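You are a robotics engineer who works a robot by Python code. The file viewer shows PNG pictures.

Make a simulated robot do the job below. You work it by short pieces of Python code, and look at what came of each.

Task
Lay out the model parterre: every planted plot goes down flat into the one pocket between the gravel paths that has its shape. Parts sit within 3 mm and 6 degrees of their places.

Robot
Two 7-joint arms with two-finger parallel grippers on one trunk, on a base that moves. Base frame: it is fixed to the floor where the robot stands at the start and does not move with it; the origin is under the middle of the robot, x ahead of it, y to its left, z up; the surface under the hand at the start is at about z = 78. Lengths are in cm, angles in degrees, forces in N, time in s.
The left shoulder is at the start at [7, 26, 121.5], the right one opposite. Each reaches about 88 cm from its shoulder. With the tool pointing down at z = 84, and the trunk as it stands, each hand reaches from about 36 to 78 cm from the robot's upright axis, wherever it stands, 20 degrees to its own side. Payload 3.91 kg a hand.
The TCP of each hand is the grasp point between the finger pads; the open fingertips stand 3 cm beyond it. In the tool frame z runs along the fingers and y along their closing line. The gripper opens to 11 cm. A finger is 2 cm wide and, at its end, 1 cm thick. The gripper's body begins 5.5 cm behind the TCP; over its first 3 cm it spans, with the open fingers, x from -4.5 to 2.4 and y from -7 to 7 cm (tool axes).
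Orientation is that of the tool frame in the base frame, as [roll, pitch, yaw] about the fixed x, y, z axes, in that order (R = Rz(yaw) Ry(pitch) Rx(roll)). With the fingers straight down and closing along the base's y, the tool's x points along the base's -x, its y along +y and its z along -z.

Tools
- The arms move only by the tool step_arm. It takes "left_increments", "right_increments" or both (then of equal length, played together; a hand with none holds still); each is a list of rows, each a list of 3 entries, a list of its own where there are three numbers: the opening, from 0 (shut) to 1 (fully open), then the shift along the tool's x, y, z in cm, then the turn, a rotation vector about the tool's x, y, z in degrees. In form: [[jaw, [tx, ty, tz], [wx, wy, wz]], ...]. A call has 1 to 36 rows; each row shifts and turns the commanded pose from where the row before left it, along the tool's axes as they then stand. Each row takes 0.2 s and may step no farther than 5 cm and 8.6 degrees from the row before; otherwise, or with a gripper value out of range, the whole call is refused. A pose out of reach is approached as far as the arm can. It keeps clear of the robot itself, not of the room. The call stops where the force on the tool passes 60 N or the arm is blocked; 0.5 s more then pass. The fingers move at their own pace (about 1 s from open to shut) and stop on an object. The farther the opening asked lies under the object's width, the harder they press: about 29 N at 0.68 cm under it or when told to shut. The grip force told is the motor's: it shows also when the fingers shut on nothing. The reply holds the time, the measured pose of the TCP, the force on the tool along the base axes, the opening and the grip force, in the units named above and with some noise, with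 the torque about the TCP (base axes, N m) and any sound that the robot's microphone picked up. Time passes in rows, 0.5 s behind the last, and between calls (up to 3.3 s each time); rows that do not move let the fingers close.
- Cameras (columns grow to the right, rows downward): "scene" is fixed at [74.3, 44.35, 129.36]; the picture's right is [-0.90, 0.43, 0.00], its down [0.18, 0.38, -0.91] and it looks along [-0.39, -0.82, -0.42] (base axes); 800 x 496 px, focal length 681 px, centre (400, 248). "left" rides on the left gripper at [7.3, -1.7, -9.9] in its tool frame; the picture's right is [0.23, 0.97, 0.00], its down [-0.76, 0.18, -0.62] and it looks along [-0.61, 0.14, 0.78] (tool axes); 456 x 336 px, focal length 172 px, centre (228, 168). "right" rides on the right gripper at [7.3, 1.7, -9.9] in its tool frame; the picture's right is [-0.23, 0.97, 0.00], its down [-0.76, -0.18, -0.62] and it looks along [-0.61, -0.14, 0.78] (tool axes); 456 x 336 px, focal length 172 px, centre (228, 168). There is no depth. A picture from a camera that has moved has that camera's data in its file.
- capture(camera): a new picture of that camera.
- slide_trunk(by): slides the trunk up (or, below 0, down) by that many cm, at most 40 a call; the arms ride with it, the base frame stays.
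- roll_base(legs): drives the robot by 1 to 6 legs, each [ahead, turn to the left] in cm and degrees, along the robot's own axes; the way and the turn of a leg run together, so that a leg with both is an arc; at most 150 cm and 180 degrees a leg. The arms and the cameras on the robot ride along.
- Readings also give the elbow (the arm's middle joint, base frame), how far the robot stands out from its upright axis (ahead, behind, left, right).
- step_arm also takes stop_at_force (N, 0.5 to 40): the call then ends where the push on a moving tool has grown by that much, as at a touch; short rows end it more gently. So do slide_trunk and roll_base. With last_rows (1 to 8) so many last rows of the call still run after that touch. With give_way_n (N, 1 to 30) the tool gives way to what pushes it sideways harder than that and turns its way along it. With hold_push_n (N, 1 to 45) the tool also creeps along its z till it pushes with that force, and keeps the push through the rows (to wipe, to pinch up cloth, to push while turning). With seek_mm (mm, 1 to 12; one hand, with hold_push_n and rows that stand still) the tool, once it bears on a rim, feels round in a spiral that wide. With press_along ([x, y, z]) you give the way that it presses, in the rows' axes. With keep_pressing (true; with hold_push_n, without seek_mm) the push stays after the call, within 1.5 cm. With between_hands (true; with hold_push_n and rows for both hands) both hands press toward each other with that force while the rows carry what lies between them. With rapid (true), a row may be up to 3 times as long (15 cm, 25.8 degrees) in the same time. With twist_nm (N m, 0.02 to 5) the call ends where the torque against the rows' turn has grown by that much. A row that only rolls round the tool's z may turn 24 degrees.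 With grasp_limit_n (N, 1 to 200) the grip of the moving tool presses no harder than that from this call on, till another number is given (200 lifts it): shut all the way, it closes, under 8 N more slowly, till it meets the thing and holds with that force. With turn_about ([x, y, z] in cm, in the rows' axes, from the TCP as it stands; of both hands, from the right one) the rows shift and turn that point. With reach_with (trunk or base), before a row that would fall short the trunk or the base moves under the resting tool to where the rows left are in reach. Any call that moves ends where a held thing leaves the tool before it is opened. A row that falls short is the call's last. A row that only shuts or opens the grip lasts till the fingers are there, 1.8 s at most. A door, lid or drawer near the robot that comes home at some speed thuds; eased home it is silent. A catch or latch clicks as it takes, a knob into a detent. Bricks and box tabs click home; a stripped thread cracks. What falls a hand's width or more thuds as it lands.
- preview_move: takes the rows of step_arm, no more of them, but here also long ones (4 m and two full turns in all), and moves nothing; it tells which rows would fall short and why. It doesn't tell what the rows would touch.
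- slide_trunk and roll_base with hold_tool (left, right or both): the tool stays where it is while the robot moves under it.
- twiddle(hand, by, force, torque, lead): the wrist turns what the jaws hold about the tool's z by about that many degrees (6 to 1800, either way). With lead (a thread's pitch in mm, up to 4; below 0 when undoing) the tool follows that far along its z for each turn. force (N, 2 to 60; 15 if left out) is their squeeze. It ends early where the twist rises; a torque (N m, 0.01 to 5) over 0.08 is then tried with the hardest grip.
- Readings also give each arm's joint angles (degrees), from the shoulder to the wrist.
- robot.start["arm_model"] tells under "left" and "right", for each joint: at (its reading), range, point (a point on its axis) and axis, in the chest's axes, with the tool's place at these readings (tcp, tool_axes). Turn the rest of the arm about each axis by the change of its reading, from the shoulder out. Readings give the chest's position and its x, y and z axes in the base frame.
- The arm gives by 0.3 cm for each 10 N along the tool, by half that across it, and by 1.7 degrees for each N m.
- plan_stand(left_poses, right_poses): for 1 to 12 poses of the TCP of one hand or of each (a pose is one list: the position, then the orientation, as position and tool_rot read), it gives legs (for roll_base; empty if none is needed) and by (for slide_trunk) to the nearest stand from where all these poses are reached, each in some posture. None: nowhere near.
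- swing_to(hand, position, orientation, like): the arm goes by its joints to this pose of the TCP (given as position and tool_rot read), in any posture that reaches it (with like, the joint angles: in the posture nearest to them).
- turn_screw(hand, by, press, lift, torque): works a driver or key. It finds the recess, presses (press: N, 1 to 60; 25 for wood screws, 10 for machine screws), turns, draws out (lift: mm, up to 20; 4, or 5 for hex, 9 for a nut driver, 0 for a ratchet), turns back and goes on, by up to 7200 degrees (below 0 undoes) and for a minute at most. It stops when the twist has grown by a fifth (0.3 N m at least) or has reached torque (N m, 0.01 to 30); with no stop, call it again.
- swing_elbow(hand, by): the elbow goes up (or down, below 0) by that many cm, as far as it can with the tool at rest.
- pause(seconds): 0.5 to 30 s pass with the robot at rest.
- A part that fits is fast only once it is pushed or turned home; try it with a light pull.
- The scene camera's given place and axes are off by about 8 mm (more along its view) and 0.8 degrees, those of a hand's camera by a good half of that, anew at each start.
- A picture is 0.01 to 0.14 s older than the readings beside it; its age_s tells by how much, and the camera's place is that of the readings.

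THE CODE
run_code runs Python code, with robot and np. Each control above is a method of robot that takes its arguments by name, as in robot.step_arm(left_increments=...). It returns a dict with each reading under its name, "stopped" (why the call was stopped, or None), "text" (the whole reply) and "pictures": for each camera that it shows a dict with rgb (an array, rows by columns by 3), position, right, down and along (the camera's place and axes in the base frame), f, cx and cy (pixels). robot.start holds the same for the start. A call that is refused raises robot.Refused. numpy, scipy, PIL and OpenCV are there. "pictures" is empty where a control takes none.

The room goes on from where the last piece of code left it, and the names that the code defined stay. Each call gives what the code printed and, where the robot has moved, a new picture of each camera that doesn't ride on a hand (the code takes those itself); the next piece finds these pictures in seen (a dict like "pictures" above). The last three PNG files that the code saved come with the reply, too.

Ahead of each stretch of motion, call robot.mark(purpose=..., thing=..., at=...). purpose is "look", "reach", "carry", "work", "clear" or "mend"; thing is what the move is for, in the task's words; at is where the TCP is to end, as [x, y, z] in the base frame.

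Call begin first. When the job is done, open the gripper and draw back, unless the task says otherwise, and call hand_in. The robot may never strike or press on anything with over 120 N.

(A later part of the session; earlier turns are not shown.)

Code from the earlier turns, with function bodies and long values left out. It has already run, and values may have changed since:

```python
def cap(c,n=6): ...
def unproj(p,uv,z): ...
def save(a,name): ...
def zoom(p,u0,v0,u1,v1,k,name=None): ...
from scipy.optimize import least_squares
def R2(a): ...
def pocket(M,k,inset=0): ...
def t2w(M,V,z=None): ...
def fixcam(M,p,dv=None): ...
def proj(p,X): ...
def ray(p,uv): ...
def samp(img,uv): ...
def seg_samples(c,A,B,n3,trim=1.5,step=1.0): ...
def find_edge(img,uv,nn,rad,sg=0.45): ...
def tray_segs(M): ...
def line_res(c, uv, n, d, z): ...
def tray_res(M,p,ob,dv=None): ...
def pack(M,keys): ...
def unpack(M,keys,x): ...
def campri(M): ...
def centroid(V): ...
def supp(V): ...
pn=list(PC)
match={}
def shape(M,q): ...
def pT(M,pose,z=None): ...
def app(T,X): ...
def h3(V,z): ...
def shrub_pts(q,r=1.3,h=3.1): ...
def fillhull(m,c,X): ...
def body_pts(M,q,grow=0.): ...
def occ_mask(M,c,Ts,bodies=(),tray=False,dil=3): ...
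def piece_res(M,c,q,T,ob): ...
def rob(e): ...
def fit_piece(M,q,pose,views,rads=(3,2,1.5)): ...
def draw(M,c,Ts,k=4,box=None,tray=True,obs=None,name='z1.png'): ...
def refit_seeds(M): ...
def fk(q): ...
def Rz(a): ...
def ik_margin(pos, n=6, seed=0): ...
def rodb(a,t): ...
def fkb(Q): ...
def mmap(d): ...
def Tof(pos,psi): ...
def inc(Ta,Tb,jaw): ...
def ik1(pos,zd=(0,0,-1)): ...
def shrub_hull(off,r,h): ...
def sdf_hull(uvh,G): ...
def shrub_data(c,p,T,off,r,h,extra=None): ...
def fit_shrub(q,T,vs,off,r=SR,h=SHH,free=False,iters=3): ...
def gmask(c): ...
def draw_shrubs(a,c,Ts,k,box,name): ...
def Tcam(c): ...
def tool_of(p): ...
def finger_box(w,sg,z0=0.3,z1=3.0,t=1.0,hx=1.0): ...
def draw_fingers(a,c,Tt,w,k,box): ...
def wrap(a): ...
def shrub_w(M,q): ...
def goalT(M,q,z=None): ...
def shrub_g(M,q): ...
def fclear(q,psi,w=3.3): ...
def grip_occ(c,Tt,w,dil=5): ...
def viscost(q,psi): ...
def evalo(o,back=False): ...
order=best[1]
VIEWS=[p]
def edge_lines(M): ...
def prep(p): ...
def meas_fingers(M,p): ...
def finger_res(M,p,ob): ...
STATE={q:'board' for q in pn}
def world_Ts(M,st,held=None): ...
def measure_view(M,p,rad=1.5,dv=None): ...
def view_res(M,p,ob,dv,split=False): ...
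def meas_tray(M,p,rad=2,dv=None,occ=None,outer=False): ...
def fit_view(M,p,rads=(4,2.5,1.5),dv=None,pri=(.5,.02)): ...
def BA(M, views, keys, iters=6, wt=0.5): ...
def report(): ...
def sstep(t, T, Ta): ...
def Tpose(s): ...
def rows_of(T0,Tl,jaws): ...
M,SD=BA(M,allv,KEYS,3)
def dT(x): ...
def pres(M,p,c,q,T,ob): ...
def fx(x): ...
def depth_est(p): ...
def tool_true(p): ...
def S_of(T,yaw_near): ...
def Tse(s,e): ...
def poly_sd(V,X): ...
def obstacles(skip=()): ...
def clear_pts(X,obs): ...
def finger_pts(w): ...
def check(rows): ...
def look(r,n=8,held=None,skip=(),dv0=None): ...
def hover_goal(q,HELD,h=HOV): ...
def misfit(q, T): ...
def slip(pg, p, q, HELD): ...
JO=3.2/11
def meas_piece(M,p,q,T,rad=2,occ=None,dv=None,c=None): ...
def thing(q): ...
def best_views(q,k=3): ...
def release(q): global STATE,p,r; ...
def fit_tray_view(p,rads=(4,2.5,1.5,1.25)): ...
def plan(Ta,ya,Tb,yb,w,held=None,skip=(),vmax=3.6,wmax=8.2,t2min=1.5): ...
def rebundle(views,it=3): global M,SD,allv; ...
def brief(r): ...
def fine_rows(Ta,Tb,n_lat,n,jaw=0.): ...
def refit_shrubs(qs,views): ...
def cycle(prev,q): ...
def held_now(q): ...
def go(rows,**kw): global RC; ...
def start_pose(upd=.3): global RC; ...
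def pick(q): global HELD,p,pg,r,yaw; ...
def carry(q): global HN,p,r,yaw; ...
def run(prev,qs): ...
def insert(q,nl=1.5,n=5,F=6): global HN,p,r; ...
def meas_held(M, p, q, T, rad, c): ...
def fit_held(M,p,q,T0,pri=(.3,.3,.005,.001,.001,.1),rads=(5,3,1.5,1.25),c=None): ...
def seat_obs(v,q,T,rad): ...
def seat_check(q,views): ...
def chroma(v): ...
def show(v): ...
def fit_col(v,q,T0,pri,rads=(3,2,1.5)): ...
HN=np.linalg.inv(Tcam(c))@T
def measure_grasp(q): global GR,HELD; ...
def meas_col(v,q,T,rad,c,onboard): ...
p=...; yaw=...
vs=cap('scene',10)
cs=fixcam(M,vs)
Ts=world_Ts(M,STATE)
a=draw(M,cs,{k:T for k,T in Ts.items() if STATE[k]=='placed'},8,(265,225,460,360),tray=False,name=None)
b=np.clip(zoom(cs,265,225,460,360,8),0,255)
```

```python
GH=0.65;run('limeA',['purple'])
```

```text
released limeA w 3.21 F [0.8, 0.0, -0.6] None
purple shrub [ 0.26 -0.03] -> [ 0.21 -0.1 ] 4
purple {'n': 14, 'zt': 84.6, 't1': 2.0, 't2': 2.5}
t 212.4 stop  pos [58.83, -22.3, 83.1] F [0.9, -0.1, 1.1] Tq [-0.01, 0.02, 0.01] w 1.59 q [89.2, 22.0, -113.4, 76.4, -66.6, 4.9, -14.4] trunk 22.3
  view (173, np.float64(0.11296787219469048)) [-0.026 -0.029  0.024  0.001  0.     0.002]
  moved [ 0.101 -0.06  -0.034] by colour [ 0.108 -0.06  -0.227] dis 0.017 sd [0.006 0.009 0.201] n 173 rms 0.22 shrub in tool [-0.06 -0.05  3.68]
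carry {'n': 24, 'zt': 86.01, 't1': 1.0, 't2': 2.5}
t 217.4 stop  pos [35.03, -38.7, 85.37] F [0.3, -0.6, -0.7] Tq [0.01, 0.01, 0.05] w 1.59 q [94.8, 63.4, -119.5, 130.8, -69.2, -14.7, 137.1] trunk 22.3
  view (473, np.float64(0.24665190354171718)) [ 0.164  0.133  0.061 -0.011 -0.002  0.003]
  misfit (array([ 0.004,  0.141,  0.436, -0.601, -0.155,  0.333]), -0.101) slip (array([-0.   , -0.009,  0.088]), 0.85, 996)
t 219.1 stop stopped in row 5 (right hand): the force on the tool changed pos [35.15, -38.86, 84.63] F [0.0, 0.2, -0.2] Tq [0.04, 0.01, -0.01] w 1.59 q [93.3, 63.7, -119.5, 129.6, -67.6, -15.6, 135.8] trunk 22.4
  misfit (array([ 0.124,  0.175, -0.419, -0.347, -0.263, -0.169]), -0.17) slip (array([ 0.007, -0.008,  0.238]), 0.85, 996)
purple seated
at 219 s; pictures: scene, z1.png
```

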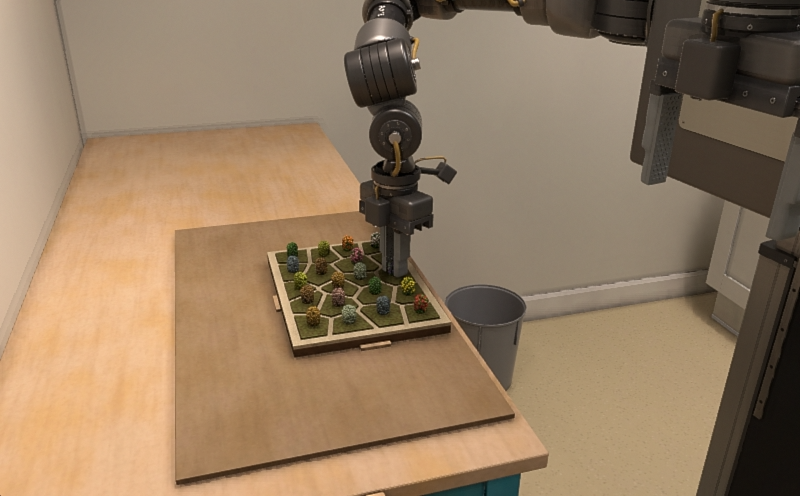

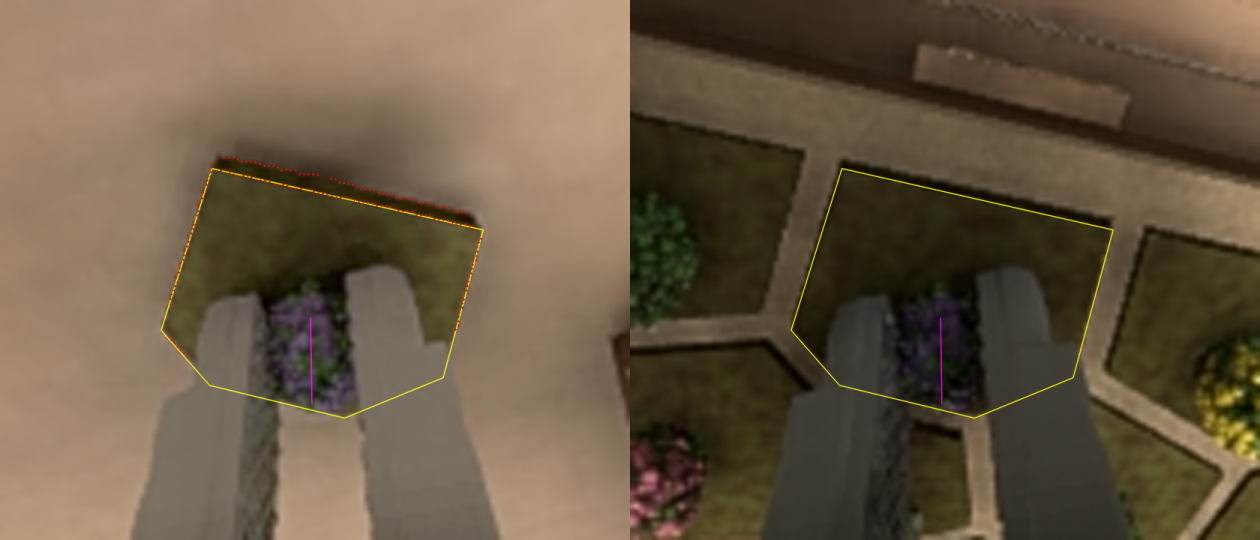

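```python
q='purple';pn_=cap('right',20);p['rgb']=pn_['rgb'];p.pop('gray');prep(p)
def fit_full(v,dv=None,rads=(3,2,1.5,1.25)):
    dv=np.zeros(6) if dv is None else dv
    for rad in rads:
        v['dv']=dv;v.pop('socc',None);ob=measure_view(M,v,rad,dv);Ts=world_Ts(M,v['state'])
        so={k:seat_obs(v,k,Ts[k],rad)[1] for k in pn if v['state'][k]=='placed'};so={k:o for k,o in so.items() if len(o)>3}
        def res(x):
            c=fixcam(M,v,x);return np.concatenate([view_res(M,v,ob,x)]+[pres(M,v,c,k,Ts[k],o)*.6 for k,o in so.items()])
        dv=least_squares(lambda x:np.r_[.5*rob(res(x)/(.3*max(1,rad/1.5))),x/np.repeat([.1,.002],3)],dv).x
    v['dv']=dv;v['ob']=ob;r_=res(dv);return len(r_),1.48*np.median(np.abs(r_))
print(fit_full(p),p['dv'].round(3));c=fixcam(M,p,p['dv']);print(misfit(q,Tcam(c)@HN))
Ts=world_Ts(M,STATE,(q,Tcam(c)@HN))
a=draw(M,c,Ts,5,(80,30,400,200),name=None,obs=p['ob']['tray'][0]);save(255*(np.vstack([a,np.clip(zoom(c,80,30,400,200,5),0,255)])/255.)**.6,'z1.png')
```

```text
(679, np.float64(0.3461533006477971)) [-0.065 -0.006 -0.124 -0.002 -0.002  0.003]
(array([ 0.132,  0.034, -0.45 ,  0.272, -0.167, -0.039]), -0.086)
at 219 s; pictures: z1.png
```

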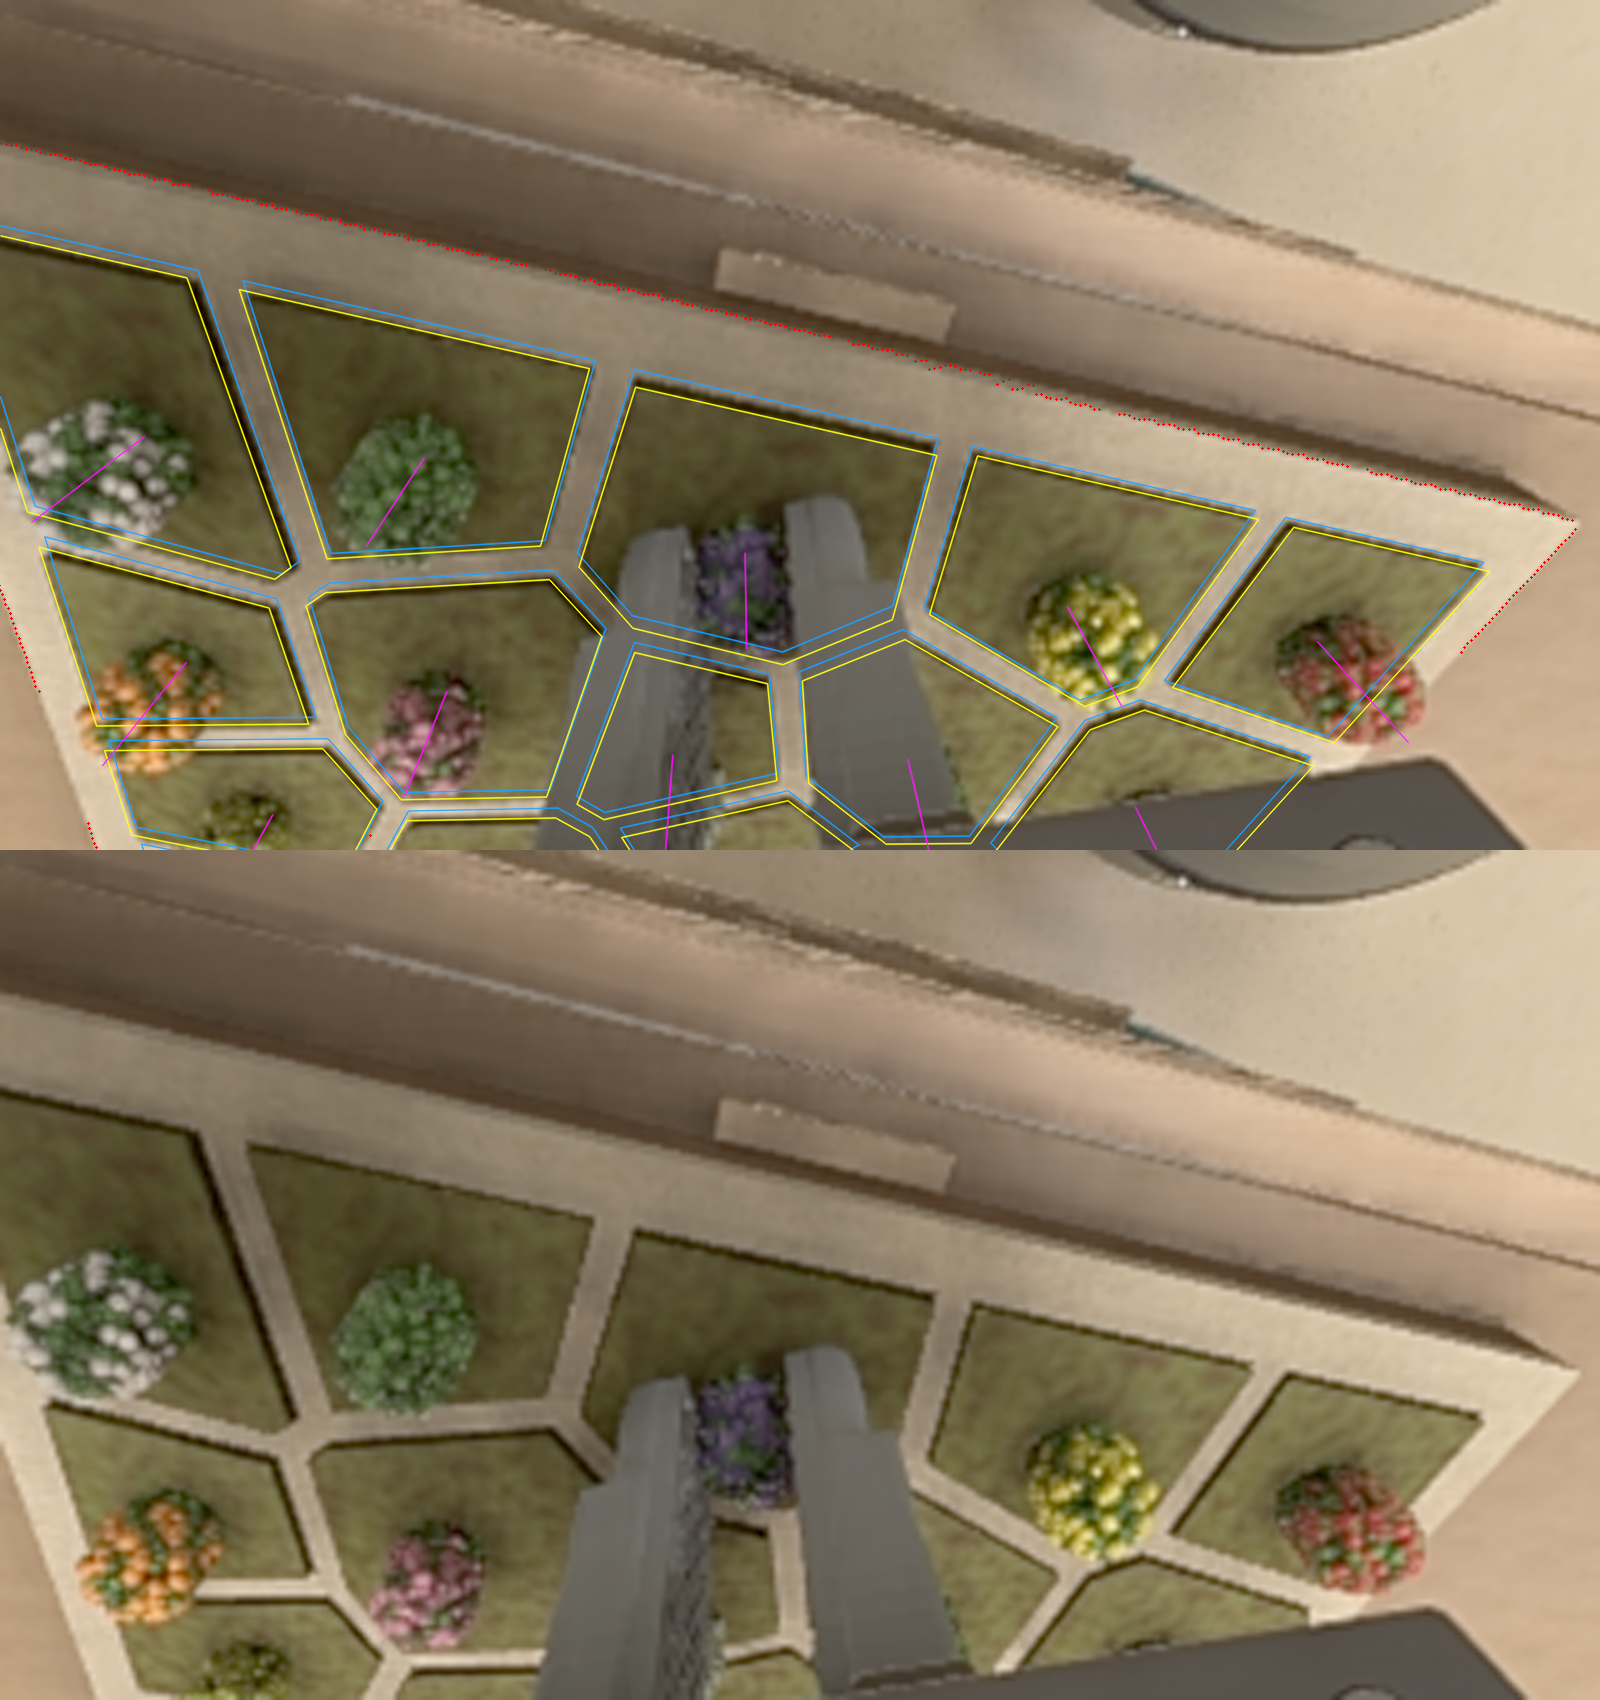

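```python
def measure_view2(M,v,rad,dv):
    # rim edges that face the camera (also of filled pockets) and outer edges that face away
    c=fixcam(M,v,dv);held=(v['held'][0],Tcam(c)@v['held'][1]) if v.get('held') else None;Ts=world_Ts(M,v['state'],held)
    U,I=meas_tray(M,v,rad,dv,occ_mask(M,c,Ts,[held[0]] if held else []),outer=True);n,d=edge_lines(M);nw=(n@R2(M['tray'][2]).T)[I]
    D_=c['position']-unproj(c,U,M['tray'][3]);tn=(D_[:,:2]*nw).sum(1)/D_[:,2]
    k=tn>.03
    return {'tray':(U[k],I[k])}
def fit_full(v,dv=None,rads=(3,2,1.5,1.25)):
    dv=np.zeros(6) if dv is None else dv
    for rad in rads:
        v['dv']=dv;v.pop('socc',None);ob=measure_view2(M,v,rad,dv);Ts=world_Ts(M,v['state'])
        so={k:seat_obs(v,k,Ts[k],rad)[1] for k in pn if v['state'][k]=='placed'};so={k:o for k,o in so.items() if len(o)>3}
        def res(x):
            c=fixcam(M,v,x);return np.concatenate([view_res(M,v,ob,x)]+[pres(M,v,c,k,Ts[k],o)*.5 for k,o in so.items()])
        dv=least_squares(lambda x:np.r_[.5*rob(res(x)/(.3*max(1,rad/1.5))),x/np.repeat([.1,.002],3)],dv).x
    v['dv']=dv;v['ob']=ob;r_=res(dv);return len(r_),1.48*np.median(np.abs(r_))
print(fit_full(p),p['dv'].round(3));c=fixcam(M,p,p['dv']);print(misfit(q,Tcam(c)@HN))
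a=draw(M,c,world_Ts(M,STATE,(q,Tcam(c)@HN)),5,(80,30,400,200),name=None,obs=p['ob']['tray'][0]);save(255*(a/255.)**.6,'z1.png')
```

```text
(786, np.float64(0.1513892340922021)) [-0.104 -0.    -0.118 -0.     0.001 -0.002]
(array([ 0.055,  0.009, -0.466,  0.334,  0.03 , -0.338]), -0.018)
at 219 s; pictures: z1.png
```

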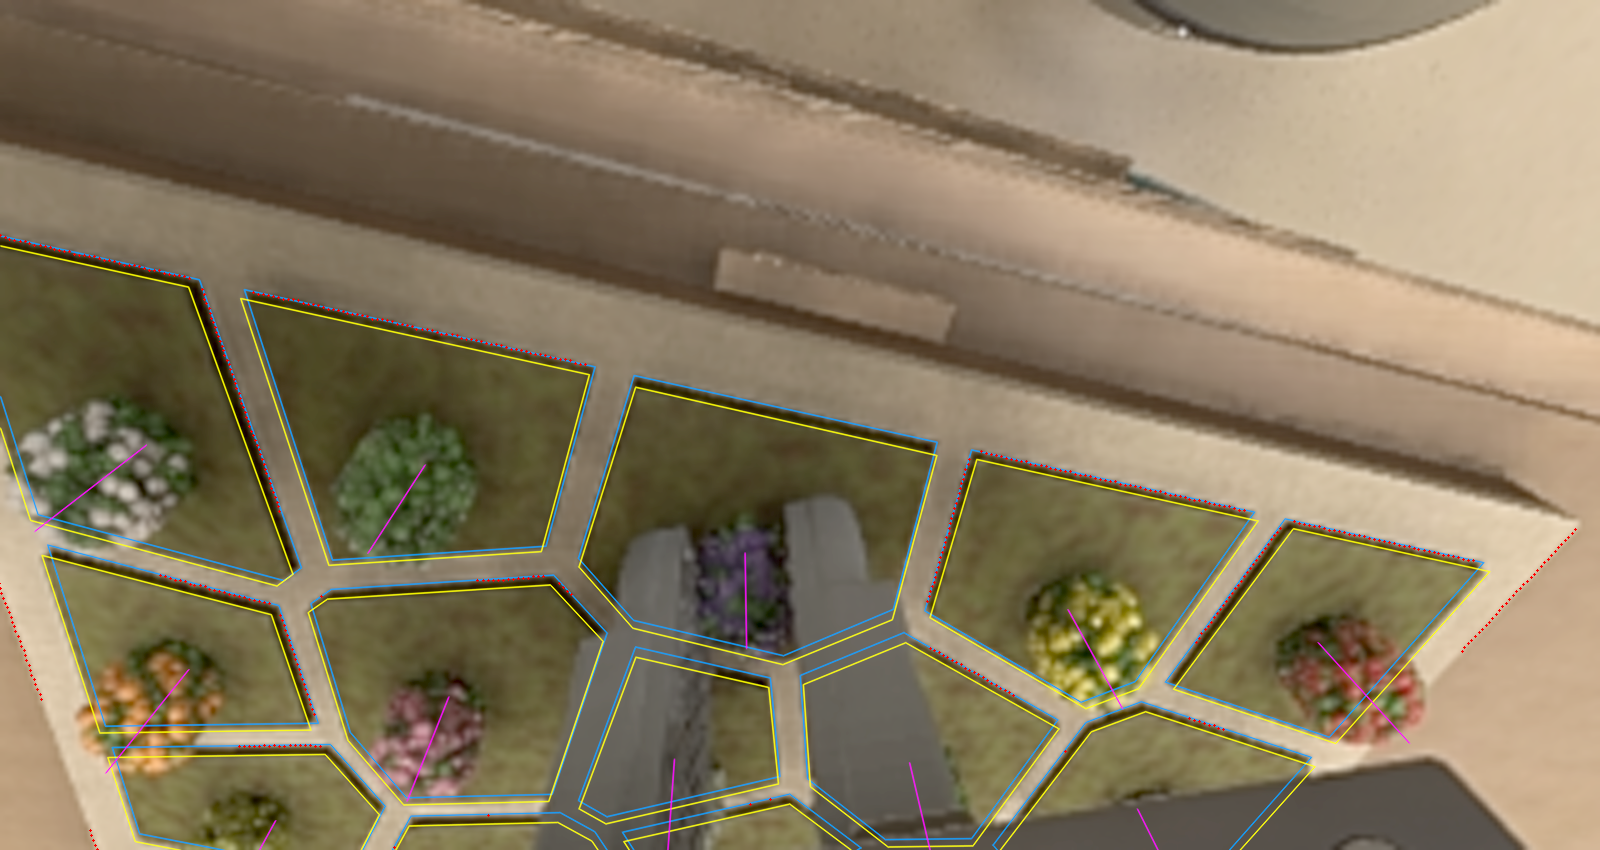

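```python
Ta=start_pose();sa,ea=S_of(Ta,yaw)
for goal in [(40,-47,96),(42,-45,95),(42,-42,93)]:
    sb=np.r_[goal,sa[3],0];n=11;t=np.arange(1,n+1);u=sstep(t-3.5,n-3.5,3);v=sstep(t,n,3.5);Tl=[];jw=[]
    for a,b in zip(u,v):
        s=sa+(sb-sa)*a;s[2]=sa[2]+(sb[2]-sa[2])*b;Tl.append(Tse(s,ea*(1-a)));jw.append(1.0 if s[2]>87.5 else JO)
    rows=[[JO,[0,0,0],[0,0,0]]]+rows_of(Ta,Tl,jw)
    if check(rows): break
else: rows=None
if rows:
    print(goal,np.round([T[:3,3] for T in Tl],1).tolist())
    robot.mark(purpose='clear',thing=thing('purple'),at=Tl[-1][:3,3].tolist())
    r=go(rows);brief(r);STATE['purple']='placed'
    p=look(r,16);print(fit_full(p),p['dv'].round(3));VIEWS.append(p);c=fixcam(M,p,p['dv'])
    save(255*(draw(M,c,world_Ts(M,STATE),4,(40,0,440,230),tray=False,name=None)/255.)**.8,'z1.png')
    vs=cap('scene',10);vs['state']=dict(STATE);vs['dv']=np.zeros(6);prep(vs);cs=fixcam(M,vs)
    save(255*(draw(M,cs,world_Ts(M,STATE),8,(265,225,460,360),tray=False,name=None)/255.)**.7,'z2.png')
    for q in order: print(q,match[q],seat_check(q,VIEWS+[vs]))
```

```text
(40, -47, 96) [[35.0, -38.9, 84.6], [35.0, -38.9, 85.4], [35.0, -38.9, 87.0], [35.1, -38.9, 88.9], [35.3, -39.4, 90.8], [36.2, -40.7, 92.7], [37.2, -42.5, 94.7], [38.3, -44.3, 96.6], [39.4, -45.9, 98.1], [39.9, -46.8, 98.9], [40.0, -47.0, 99.0]]
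t 222.2 stop  pos [39.95, -47.03, 99.06] F [0.2, 0.6, -0.3] Tq [0.01, 0.0, -0.01] w 11.01 q [124.7, 69.7, -124.6, 119.6, -83.0, 9.0, 120.3] trunk 22.4
(1188, np.float64(0.1270758268253343)) [ 0.025  0.018  0.057 -0.002 -0.001  0.001]
pink B2 (array([ 0.01, -0.05, -0.  ,  0.08, -0.07,  0.07]), array([0.01, 0.  , 0.  , 0.21, 0.21, 0.11]), 17, 742)
blueA B5 (array([-0.01, -0.04,  0.02, -0.16,  0.29,  0.19]), array([0.01, 0.01, 0.01, 0.36, 0.57, 0.17]), 10, 425)
limeB C1 (array([-0.02,  0.04, -0.  ,  0.36,  0.21, -0.  ]), array([0.01, 0.01, 0.01, 0.23, 0.35, 0.13]), 14, 454)
mauve C4 (array([ 0.02, -0.02,  0.01, -0.11, -0.31,  0.26]), array([0.01, 0.01, 0.01, 0.57, 0.52, 0.24]), 10, 264)
sageB C5 (array([ 0.  ,  0.03,  0.02, -0.23, -0.24, -0.18]), array([0.01, 0.01, 0.02, 0.84, 0.4 , 0.24]), 8, 280)
greenC A2 (array([-0.05,  0.02,  0.  ,  1.23, -0.68, -0.34]), array([0.02, 0.01, 0.02, 0.43, 1.  , 0.3 ]), 8, 190)
ochre C3 (array([-0.03, -0.01,  0.  ,  0.31,  0.06, -0.21]), array([0.01, 0.01, 0.01, 0.63, 0.6 , 0.24]), 9, 218)
sageA B3 (array([ 0.02,  0.02,  0.01,  0.34, -0.99, -0.37]), array([0.02, 0.02, 0.02, 0.86, 1.19, 0.48]), 8, 105)
brownC D4 (array([ 0.03, -0.04, -0.  , -0.04, -0.47, -0.08]), array([0.02, 0.02, 0.01, 0.67, 0.79, 0.27]), 9, 159)
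brownB C2 (array([ 0.01, -0.05,  0.  , -0.27, -0.39, -0.12]), array([0.01, 0.01, 0.01, 0.36, 0.52, 0.25]), 9, 327)
blueB D2 (array([ 0.01,  0.  ,  0.  ,  0.22, -0.42, -0.07]), array([0.01, 0.01, 0.01, 0.26, 0.59, 0.16]), 9, 282)
greenA D1 (array([-0.06, -0.  ,  0.01, -0.11, -0.37,  0.05]), array([0.01, 0.02, 0.01, 0.71, 0.66, 0.27]), 5, 180)
greenB B4 (array([ 0.01,  0.04,  0.07,  1.84,  2.34, -0.21]), array([0.04, 0.05, 0.03, 1.91, 2.08, 0.64]), 6, 68)
red A5 (array([-0.  , -0.01, -0.  , -0.72,  0.4 ,  0.14]), array([0.03, 0.04, 0.03, 1.27, 1.62, 0.56]), 5, 72)
yellow A4 (array([-0.01, -0.01,  0.05,  0.75,  0.02,  0.24]), array([0.03, 0.05, 0.04, 1.6 , 1.73, 0.77]), 3, 52)
white A1 (array([ 0.06,  0.01,  0.12,  1.11, -0.77,  0.07]), array([0.03, 0.03, 0.02, 1.09, 1.19, 0.6 ]), 4, 98)
brownA D5 (array([-0.04,  0.04,  0.02, -0.39,  0.79, -0.19]), array([0.01, 0.02, 0.02, 0.47, 0.84, 0.3 ]), 5, 149)
orange B1 (array([ 0.02, -0.04,  0.01,  0.81, -0.16,  0.08]), array([0.04, 0.04, 0.03, 1.41, 1.36, 0.67]), 3, 61)
limeA D3 (array([ 0.  ,  0.  ,  0.05, -0.16, -0.32,  0.01]), array([0.06, 0.06, 0.21, 5.23, 5.36, 0.86]), 1, 6)
purple A3 (array([ 0.02, -0.  ,  0.01,  0.4 , -0.52, -0.17]), array([0.04, 0.06, 0.06, 2.17, 2.31, 0.77]), 2, 41)
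at 222 s; pictures: scene, z1.png, z2.png
```

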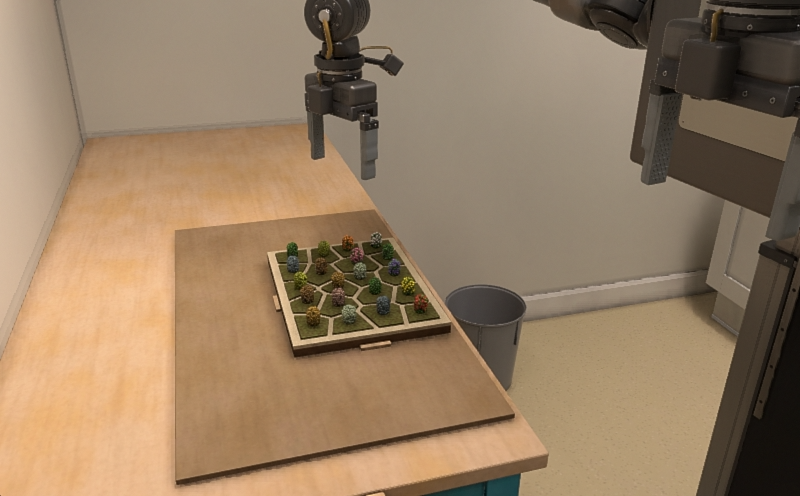

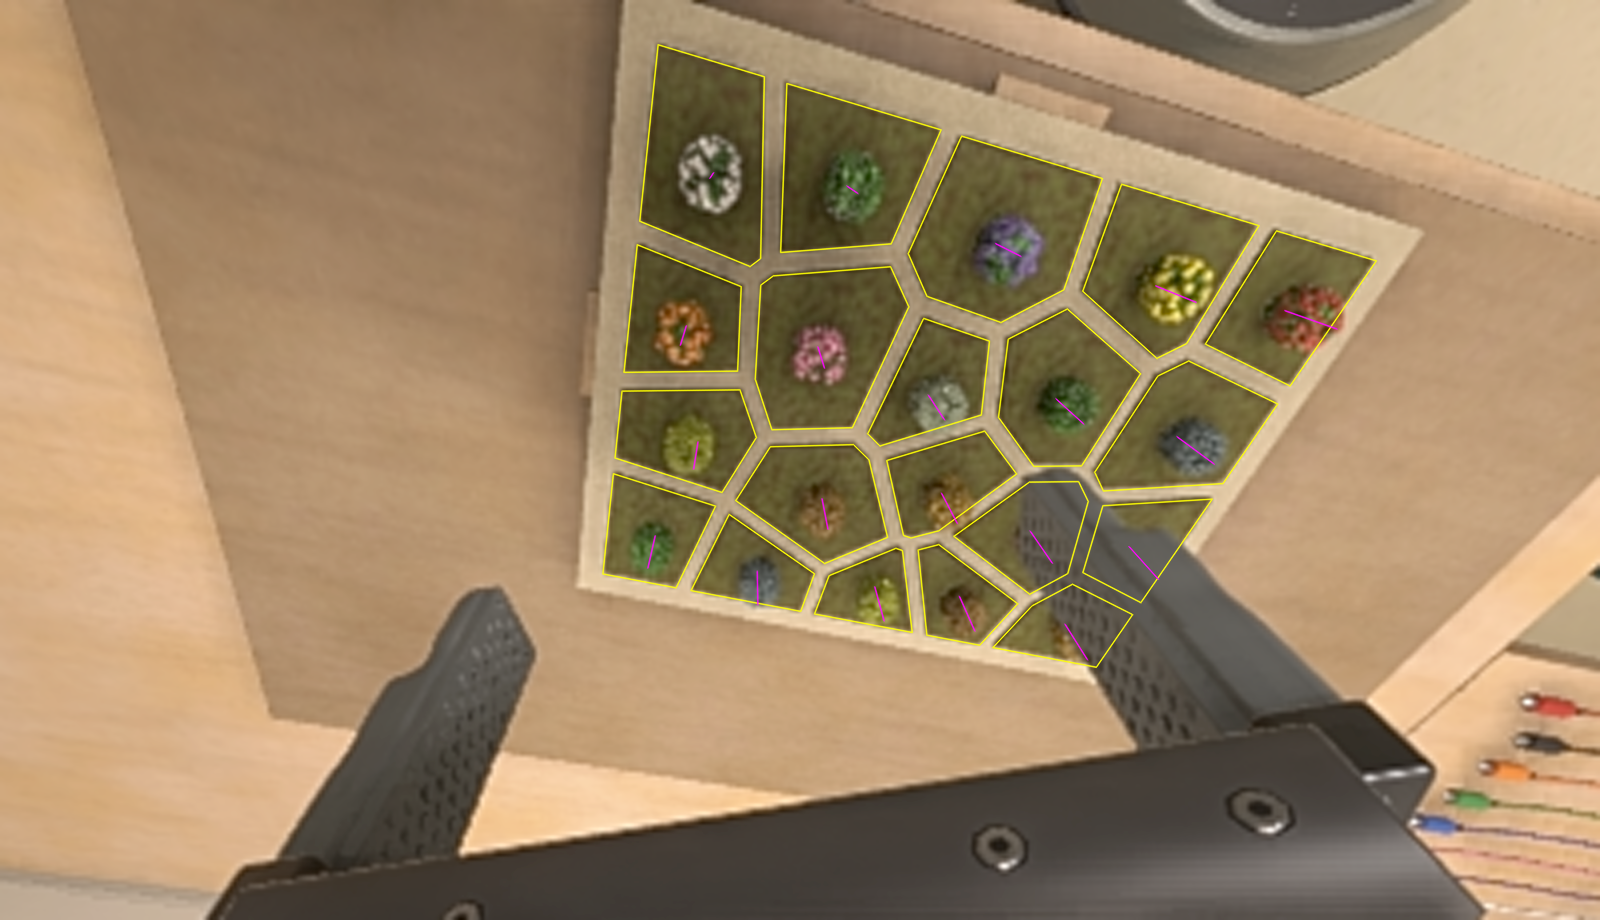

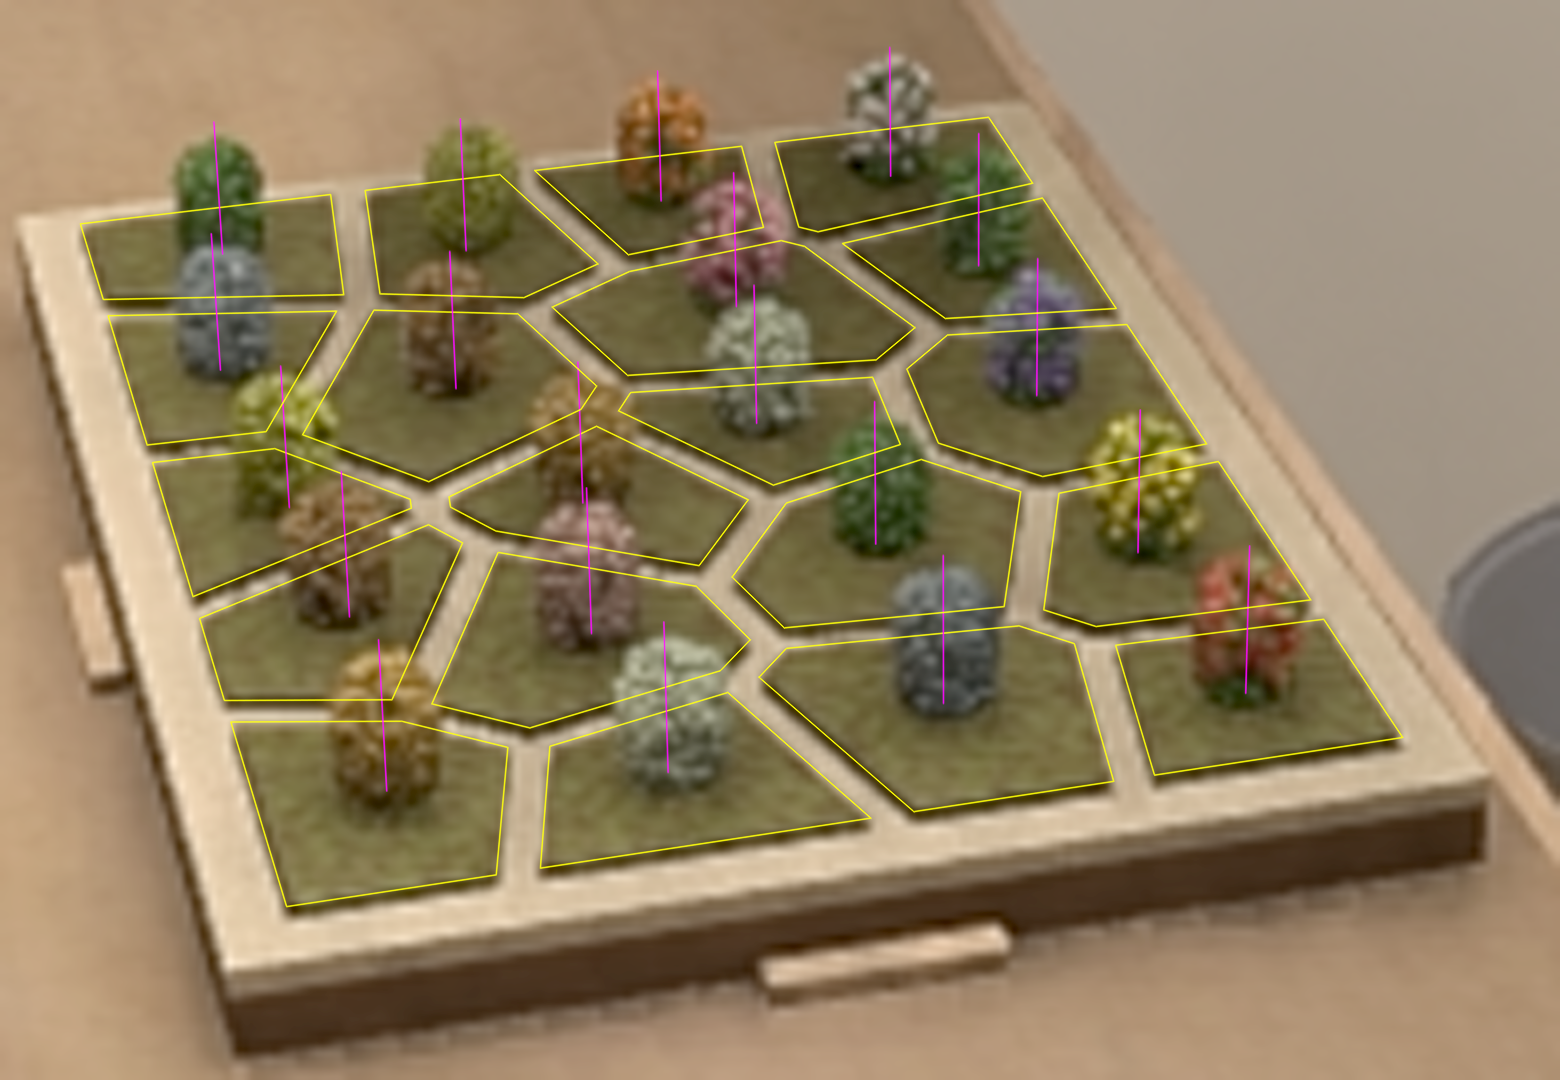

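```python
for v in VIEWS[-16:]:
    if v.get('held') or v is VIEWS[-1]: n_=fit_full(v,v['dv']*0);v.pop('socc',None);print(n_[0],round(n_[1],2),end=' | ')
print()
for q in order:
    s=seat_check(q,VIEWS+[vs]);print(q,match[q],s[0],s[1],s[3])
# height of each plot's near wall in the scene picture: darkness summed across the wall
Ts=world_Ts(M,STATE);oc=occ_mask(M,cs,Ts,dil=1);n,d=edge_lines(M)
for q in order:
    V,tags,_=shape(M,q);out=[]
    for i in range(len(V)):
        n3=Ts[q][:3,:3]@np.r_[n[tags[i]],0];A,B=app(Ts[q],h3(V[[i,(i+1)%len(V)]],0));D_=cs['position']-A
        if D_@n3/D_[2]<1.0: continue
        r_=seg_samples(cs,A,B,n3)
        if r_ is None: continue
        X,uv,nn=r_;s,g,ok=find_edge(vs['rgb'][...,0],uv,-nn,1.5);u=uv-s[:,None]*nn;ok&=(g>5)&~oc[u[:,1].astype(int),u[:,0].astype(int)]
        if ok.sum()>4: out.append(round(float(np.median(s[ok])/abs((proj(cs,A+[0,0,1])-proj(cs,A))@nn)),2))
    print(q,out,end='; ')
```

```text
1207 0.13 | 1117 0.11 | 1090 0.14 | 1062 0.16 | 1201 0.15 | 1008 0.16 | 1080 0.16 | 843 0.15 | 1188 0.13 | 
pink B2 [ 0.01 -0.05 -0.    0.04  0.06  0.05] [0.01 0.   0.   0.21 0.21 0.11] 742
blueA B5 [-0.01 -0.04  0.01 -0.16  0.29  0.16] [0.01 0.01 0.01 0.36 0.56 0.17] 424
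limeB C1 [-0.02  0.03 -0.01  0.3   0.14  0.1 ] [0.01 0.01 0.01 0.23 0.35 0.13] 448
mauve C4 [ 0.03 -0.02 -0.    0.08 -0.04  0.32] [0.01 0.01 0.01 0.58 0.53 0.24] 263
sageB C5 [-0.    0.03  0.02 -0.28 -0.29 -0.22] [0.01 0.01 0.02 0.84 0.4  0.24] 280
greenC A2 [-0.04  0.03 -0.01  0.29  0.54  0.11] [0.01 0.01 0.02 0.38 0.78 0.26] 212
ochre C3 [-0.03 -0.01 -0.    0.39  0.16 -0.21] [0.01 0.01 0.01 0.62 0.6  0.23] 218
sageA B3 [ 0.01  0.02  0.    0.33 -1.08 -0.4 ] [0.02 0.02 0.02 0.81 1.15 0.47] 105
brownC D4 [ 0.03 -0.04 -0.01  0.18 -0.42 -0.08] [0.02 0.02 0.01 0.67 0.78 0.27] 160
brownB C2 [ 0.02 -0.05 -0.01 -0.17 -0.28 -0.03] [0.01 0.01 0.01 0.36 0.51 0.25] 321
blueB D2 [ 0.01  0.   -0.02  0.15 -0.81 -0.01] [0.01 0.01 0.01 0.27 0.59 0.16] 283
greenA D1 [-0.05 -0.01 -0.   -0.41 -0.3  -0.08] [0.01 0.02 0.01 0.73 0.66 0.28] 178
greenB B4 [-0.01  0.02 -0.    0.99  1.03 -0.18] [0.04 0.04 0.03 1.87 1.94 0.62] 70
red A5 [-0.01 -0.01  0.   -0.86  0.24  0.19] [0.03 0.04 0.03 1.29 1.6  0.57] 67
yellow A4 [-0.    0.   -0.01 -0.65 -0.01 -0.06] [0.03 0.05 0.04 1.55 1.65 0.76] 51
white A1 [ 0.01 -0.03  0.   -0.05  0.08  0.24] [0.03 0.03 0.02 1.02 1.14 0.6 ] 97
brownA D5 [-0.04  0.04  0.02 -0.4   0.76 -0.2 ] [0.01 0.02 0.02 0.48 0.84 0.31] 149
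orange B1 [ 0.03 -0.03  0.02  0.21 -0.14  0.08] [0.03 0.04 0.03 1.24 1.32 0.67] 67
limeA D3 [ 0.    0.    0.05 -0.16 -0.32  0.01] [0.06 0.06 0.21 5.23 5.36 0.86] 6
purple A3 [ 0.02 -0.    0.01  0.4  -0.52 -0.17] [0.04 0.06 0.06 2.17 2.31 0.77] 41
pink [0.09]; blueA [0.06]; limeB [0.1]; mauve [0.06, 0.06]; sageB [0.04]; greenC [0.13]; ochre []; sageA [0.1]; brownC [0.1]; brownB [0.1]; blueB [0.05]; greenA [0.07]; greenB [0.04]; red [0.07]; yellow [0.07]; white [0.1]; brownA [0.02]; orange []; limeA [0.09]; purple [0.07];
at 222 s; pictures: none, as the robot has not moved
```

Request:
hand_in()

```text
Handed in.
```

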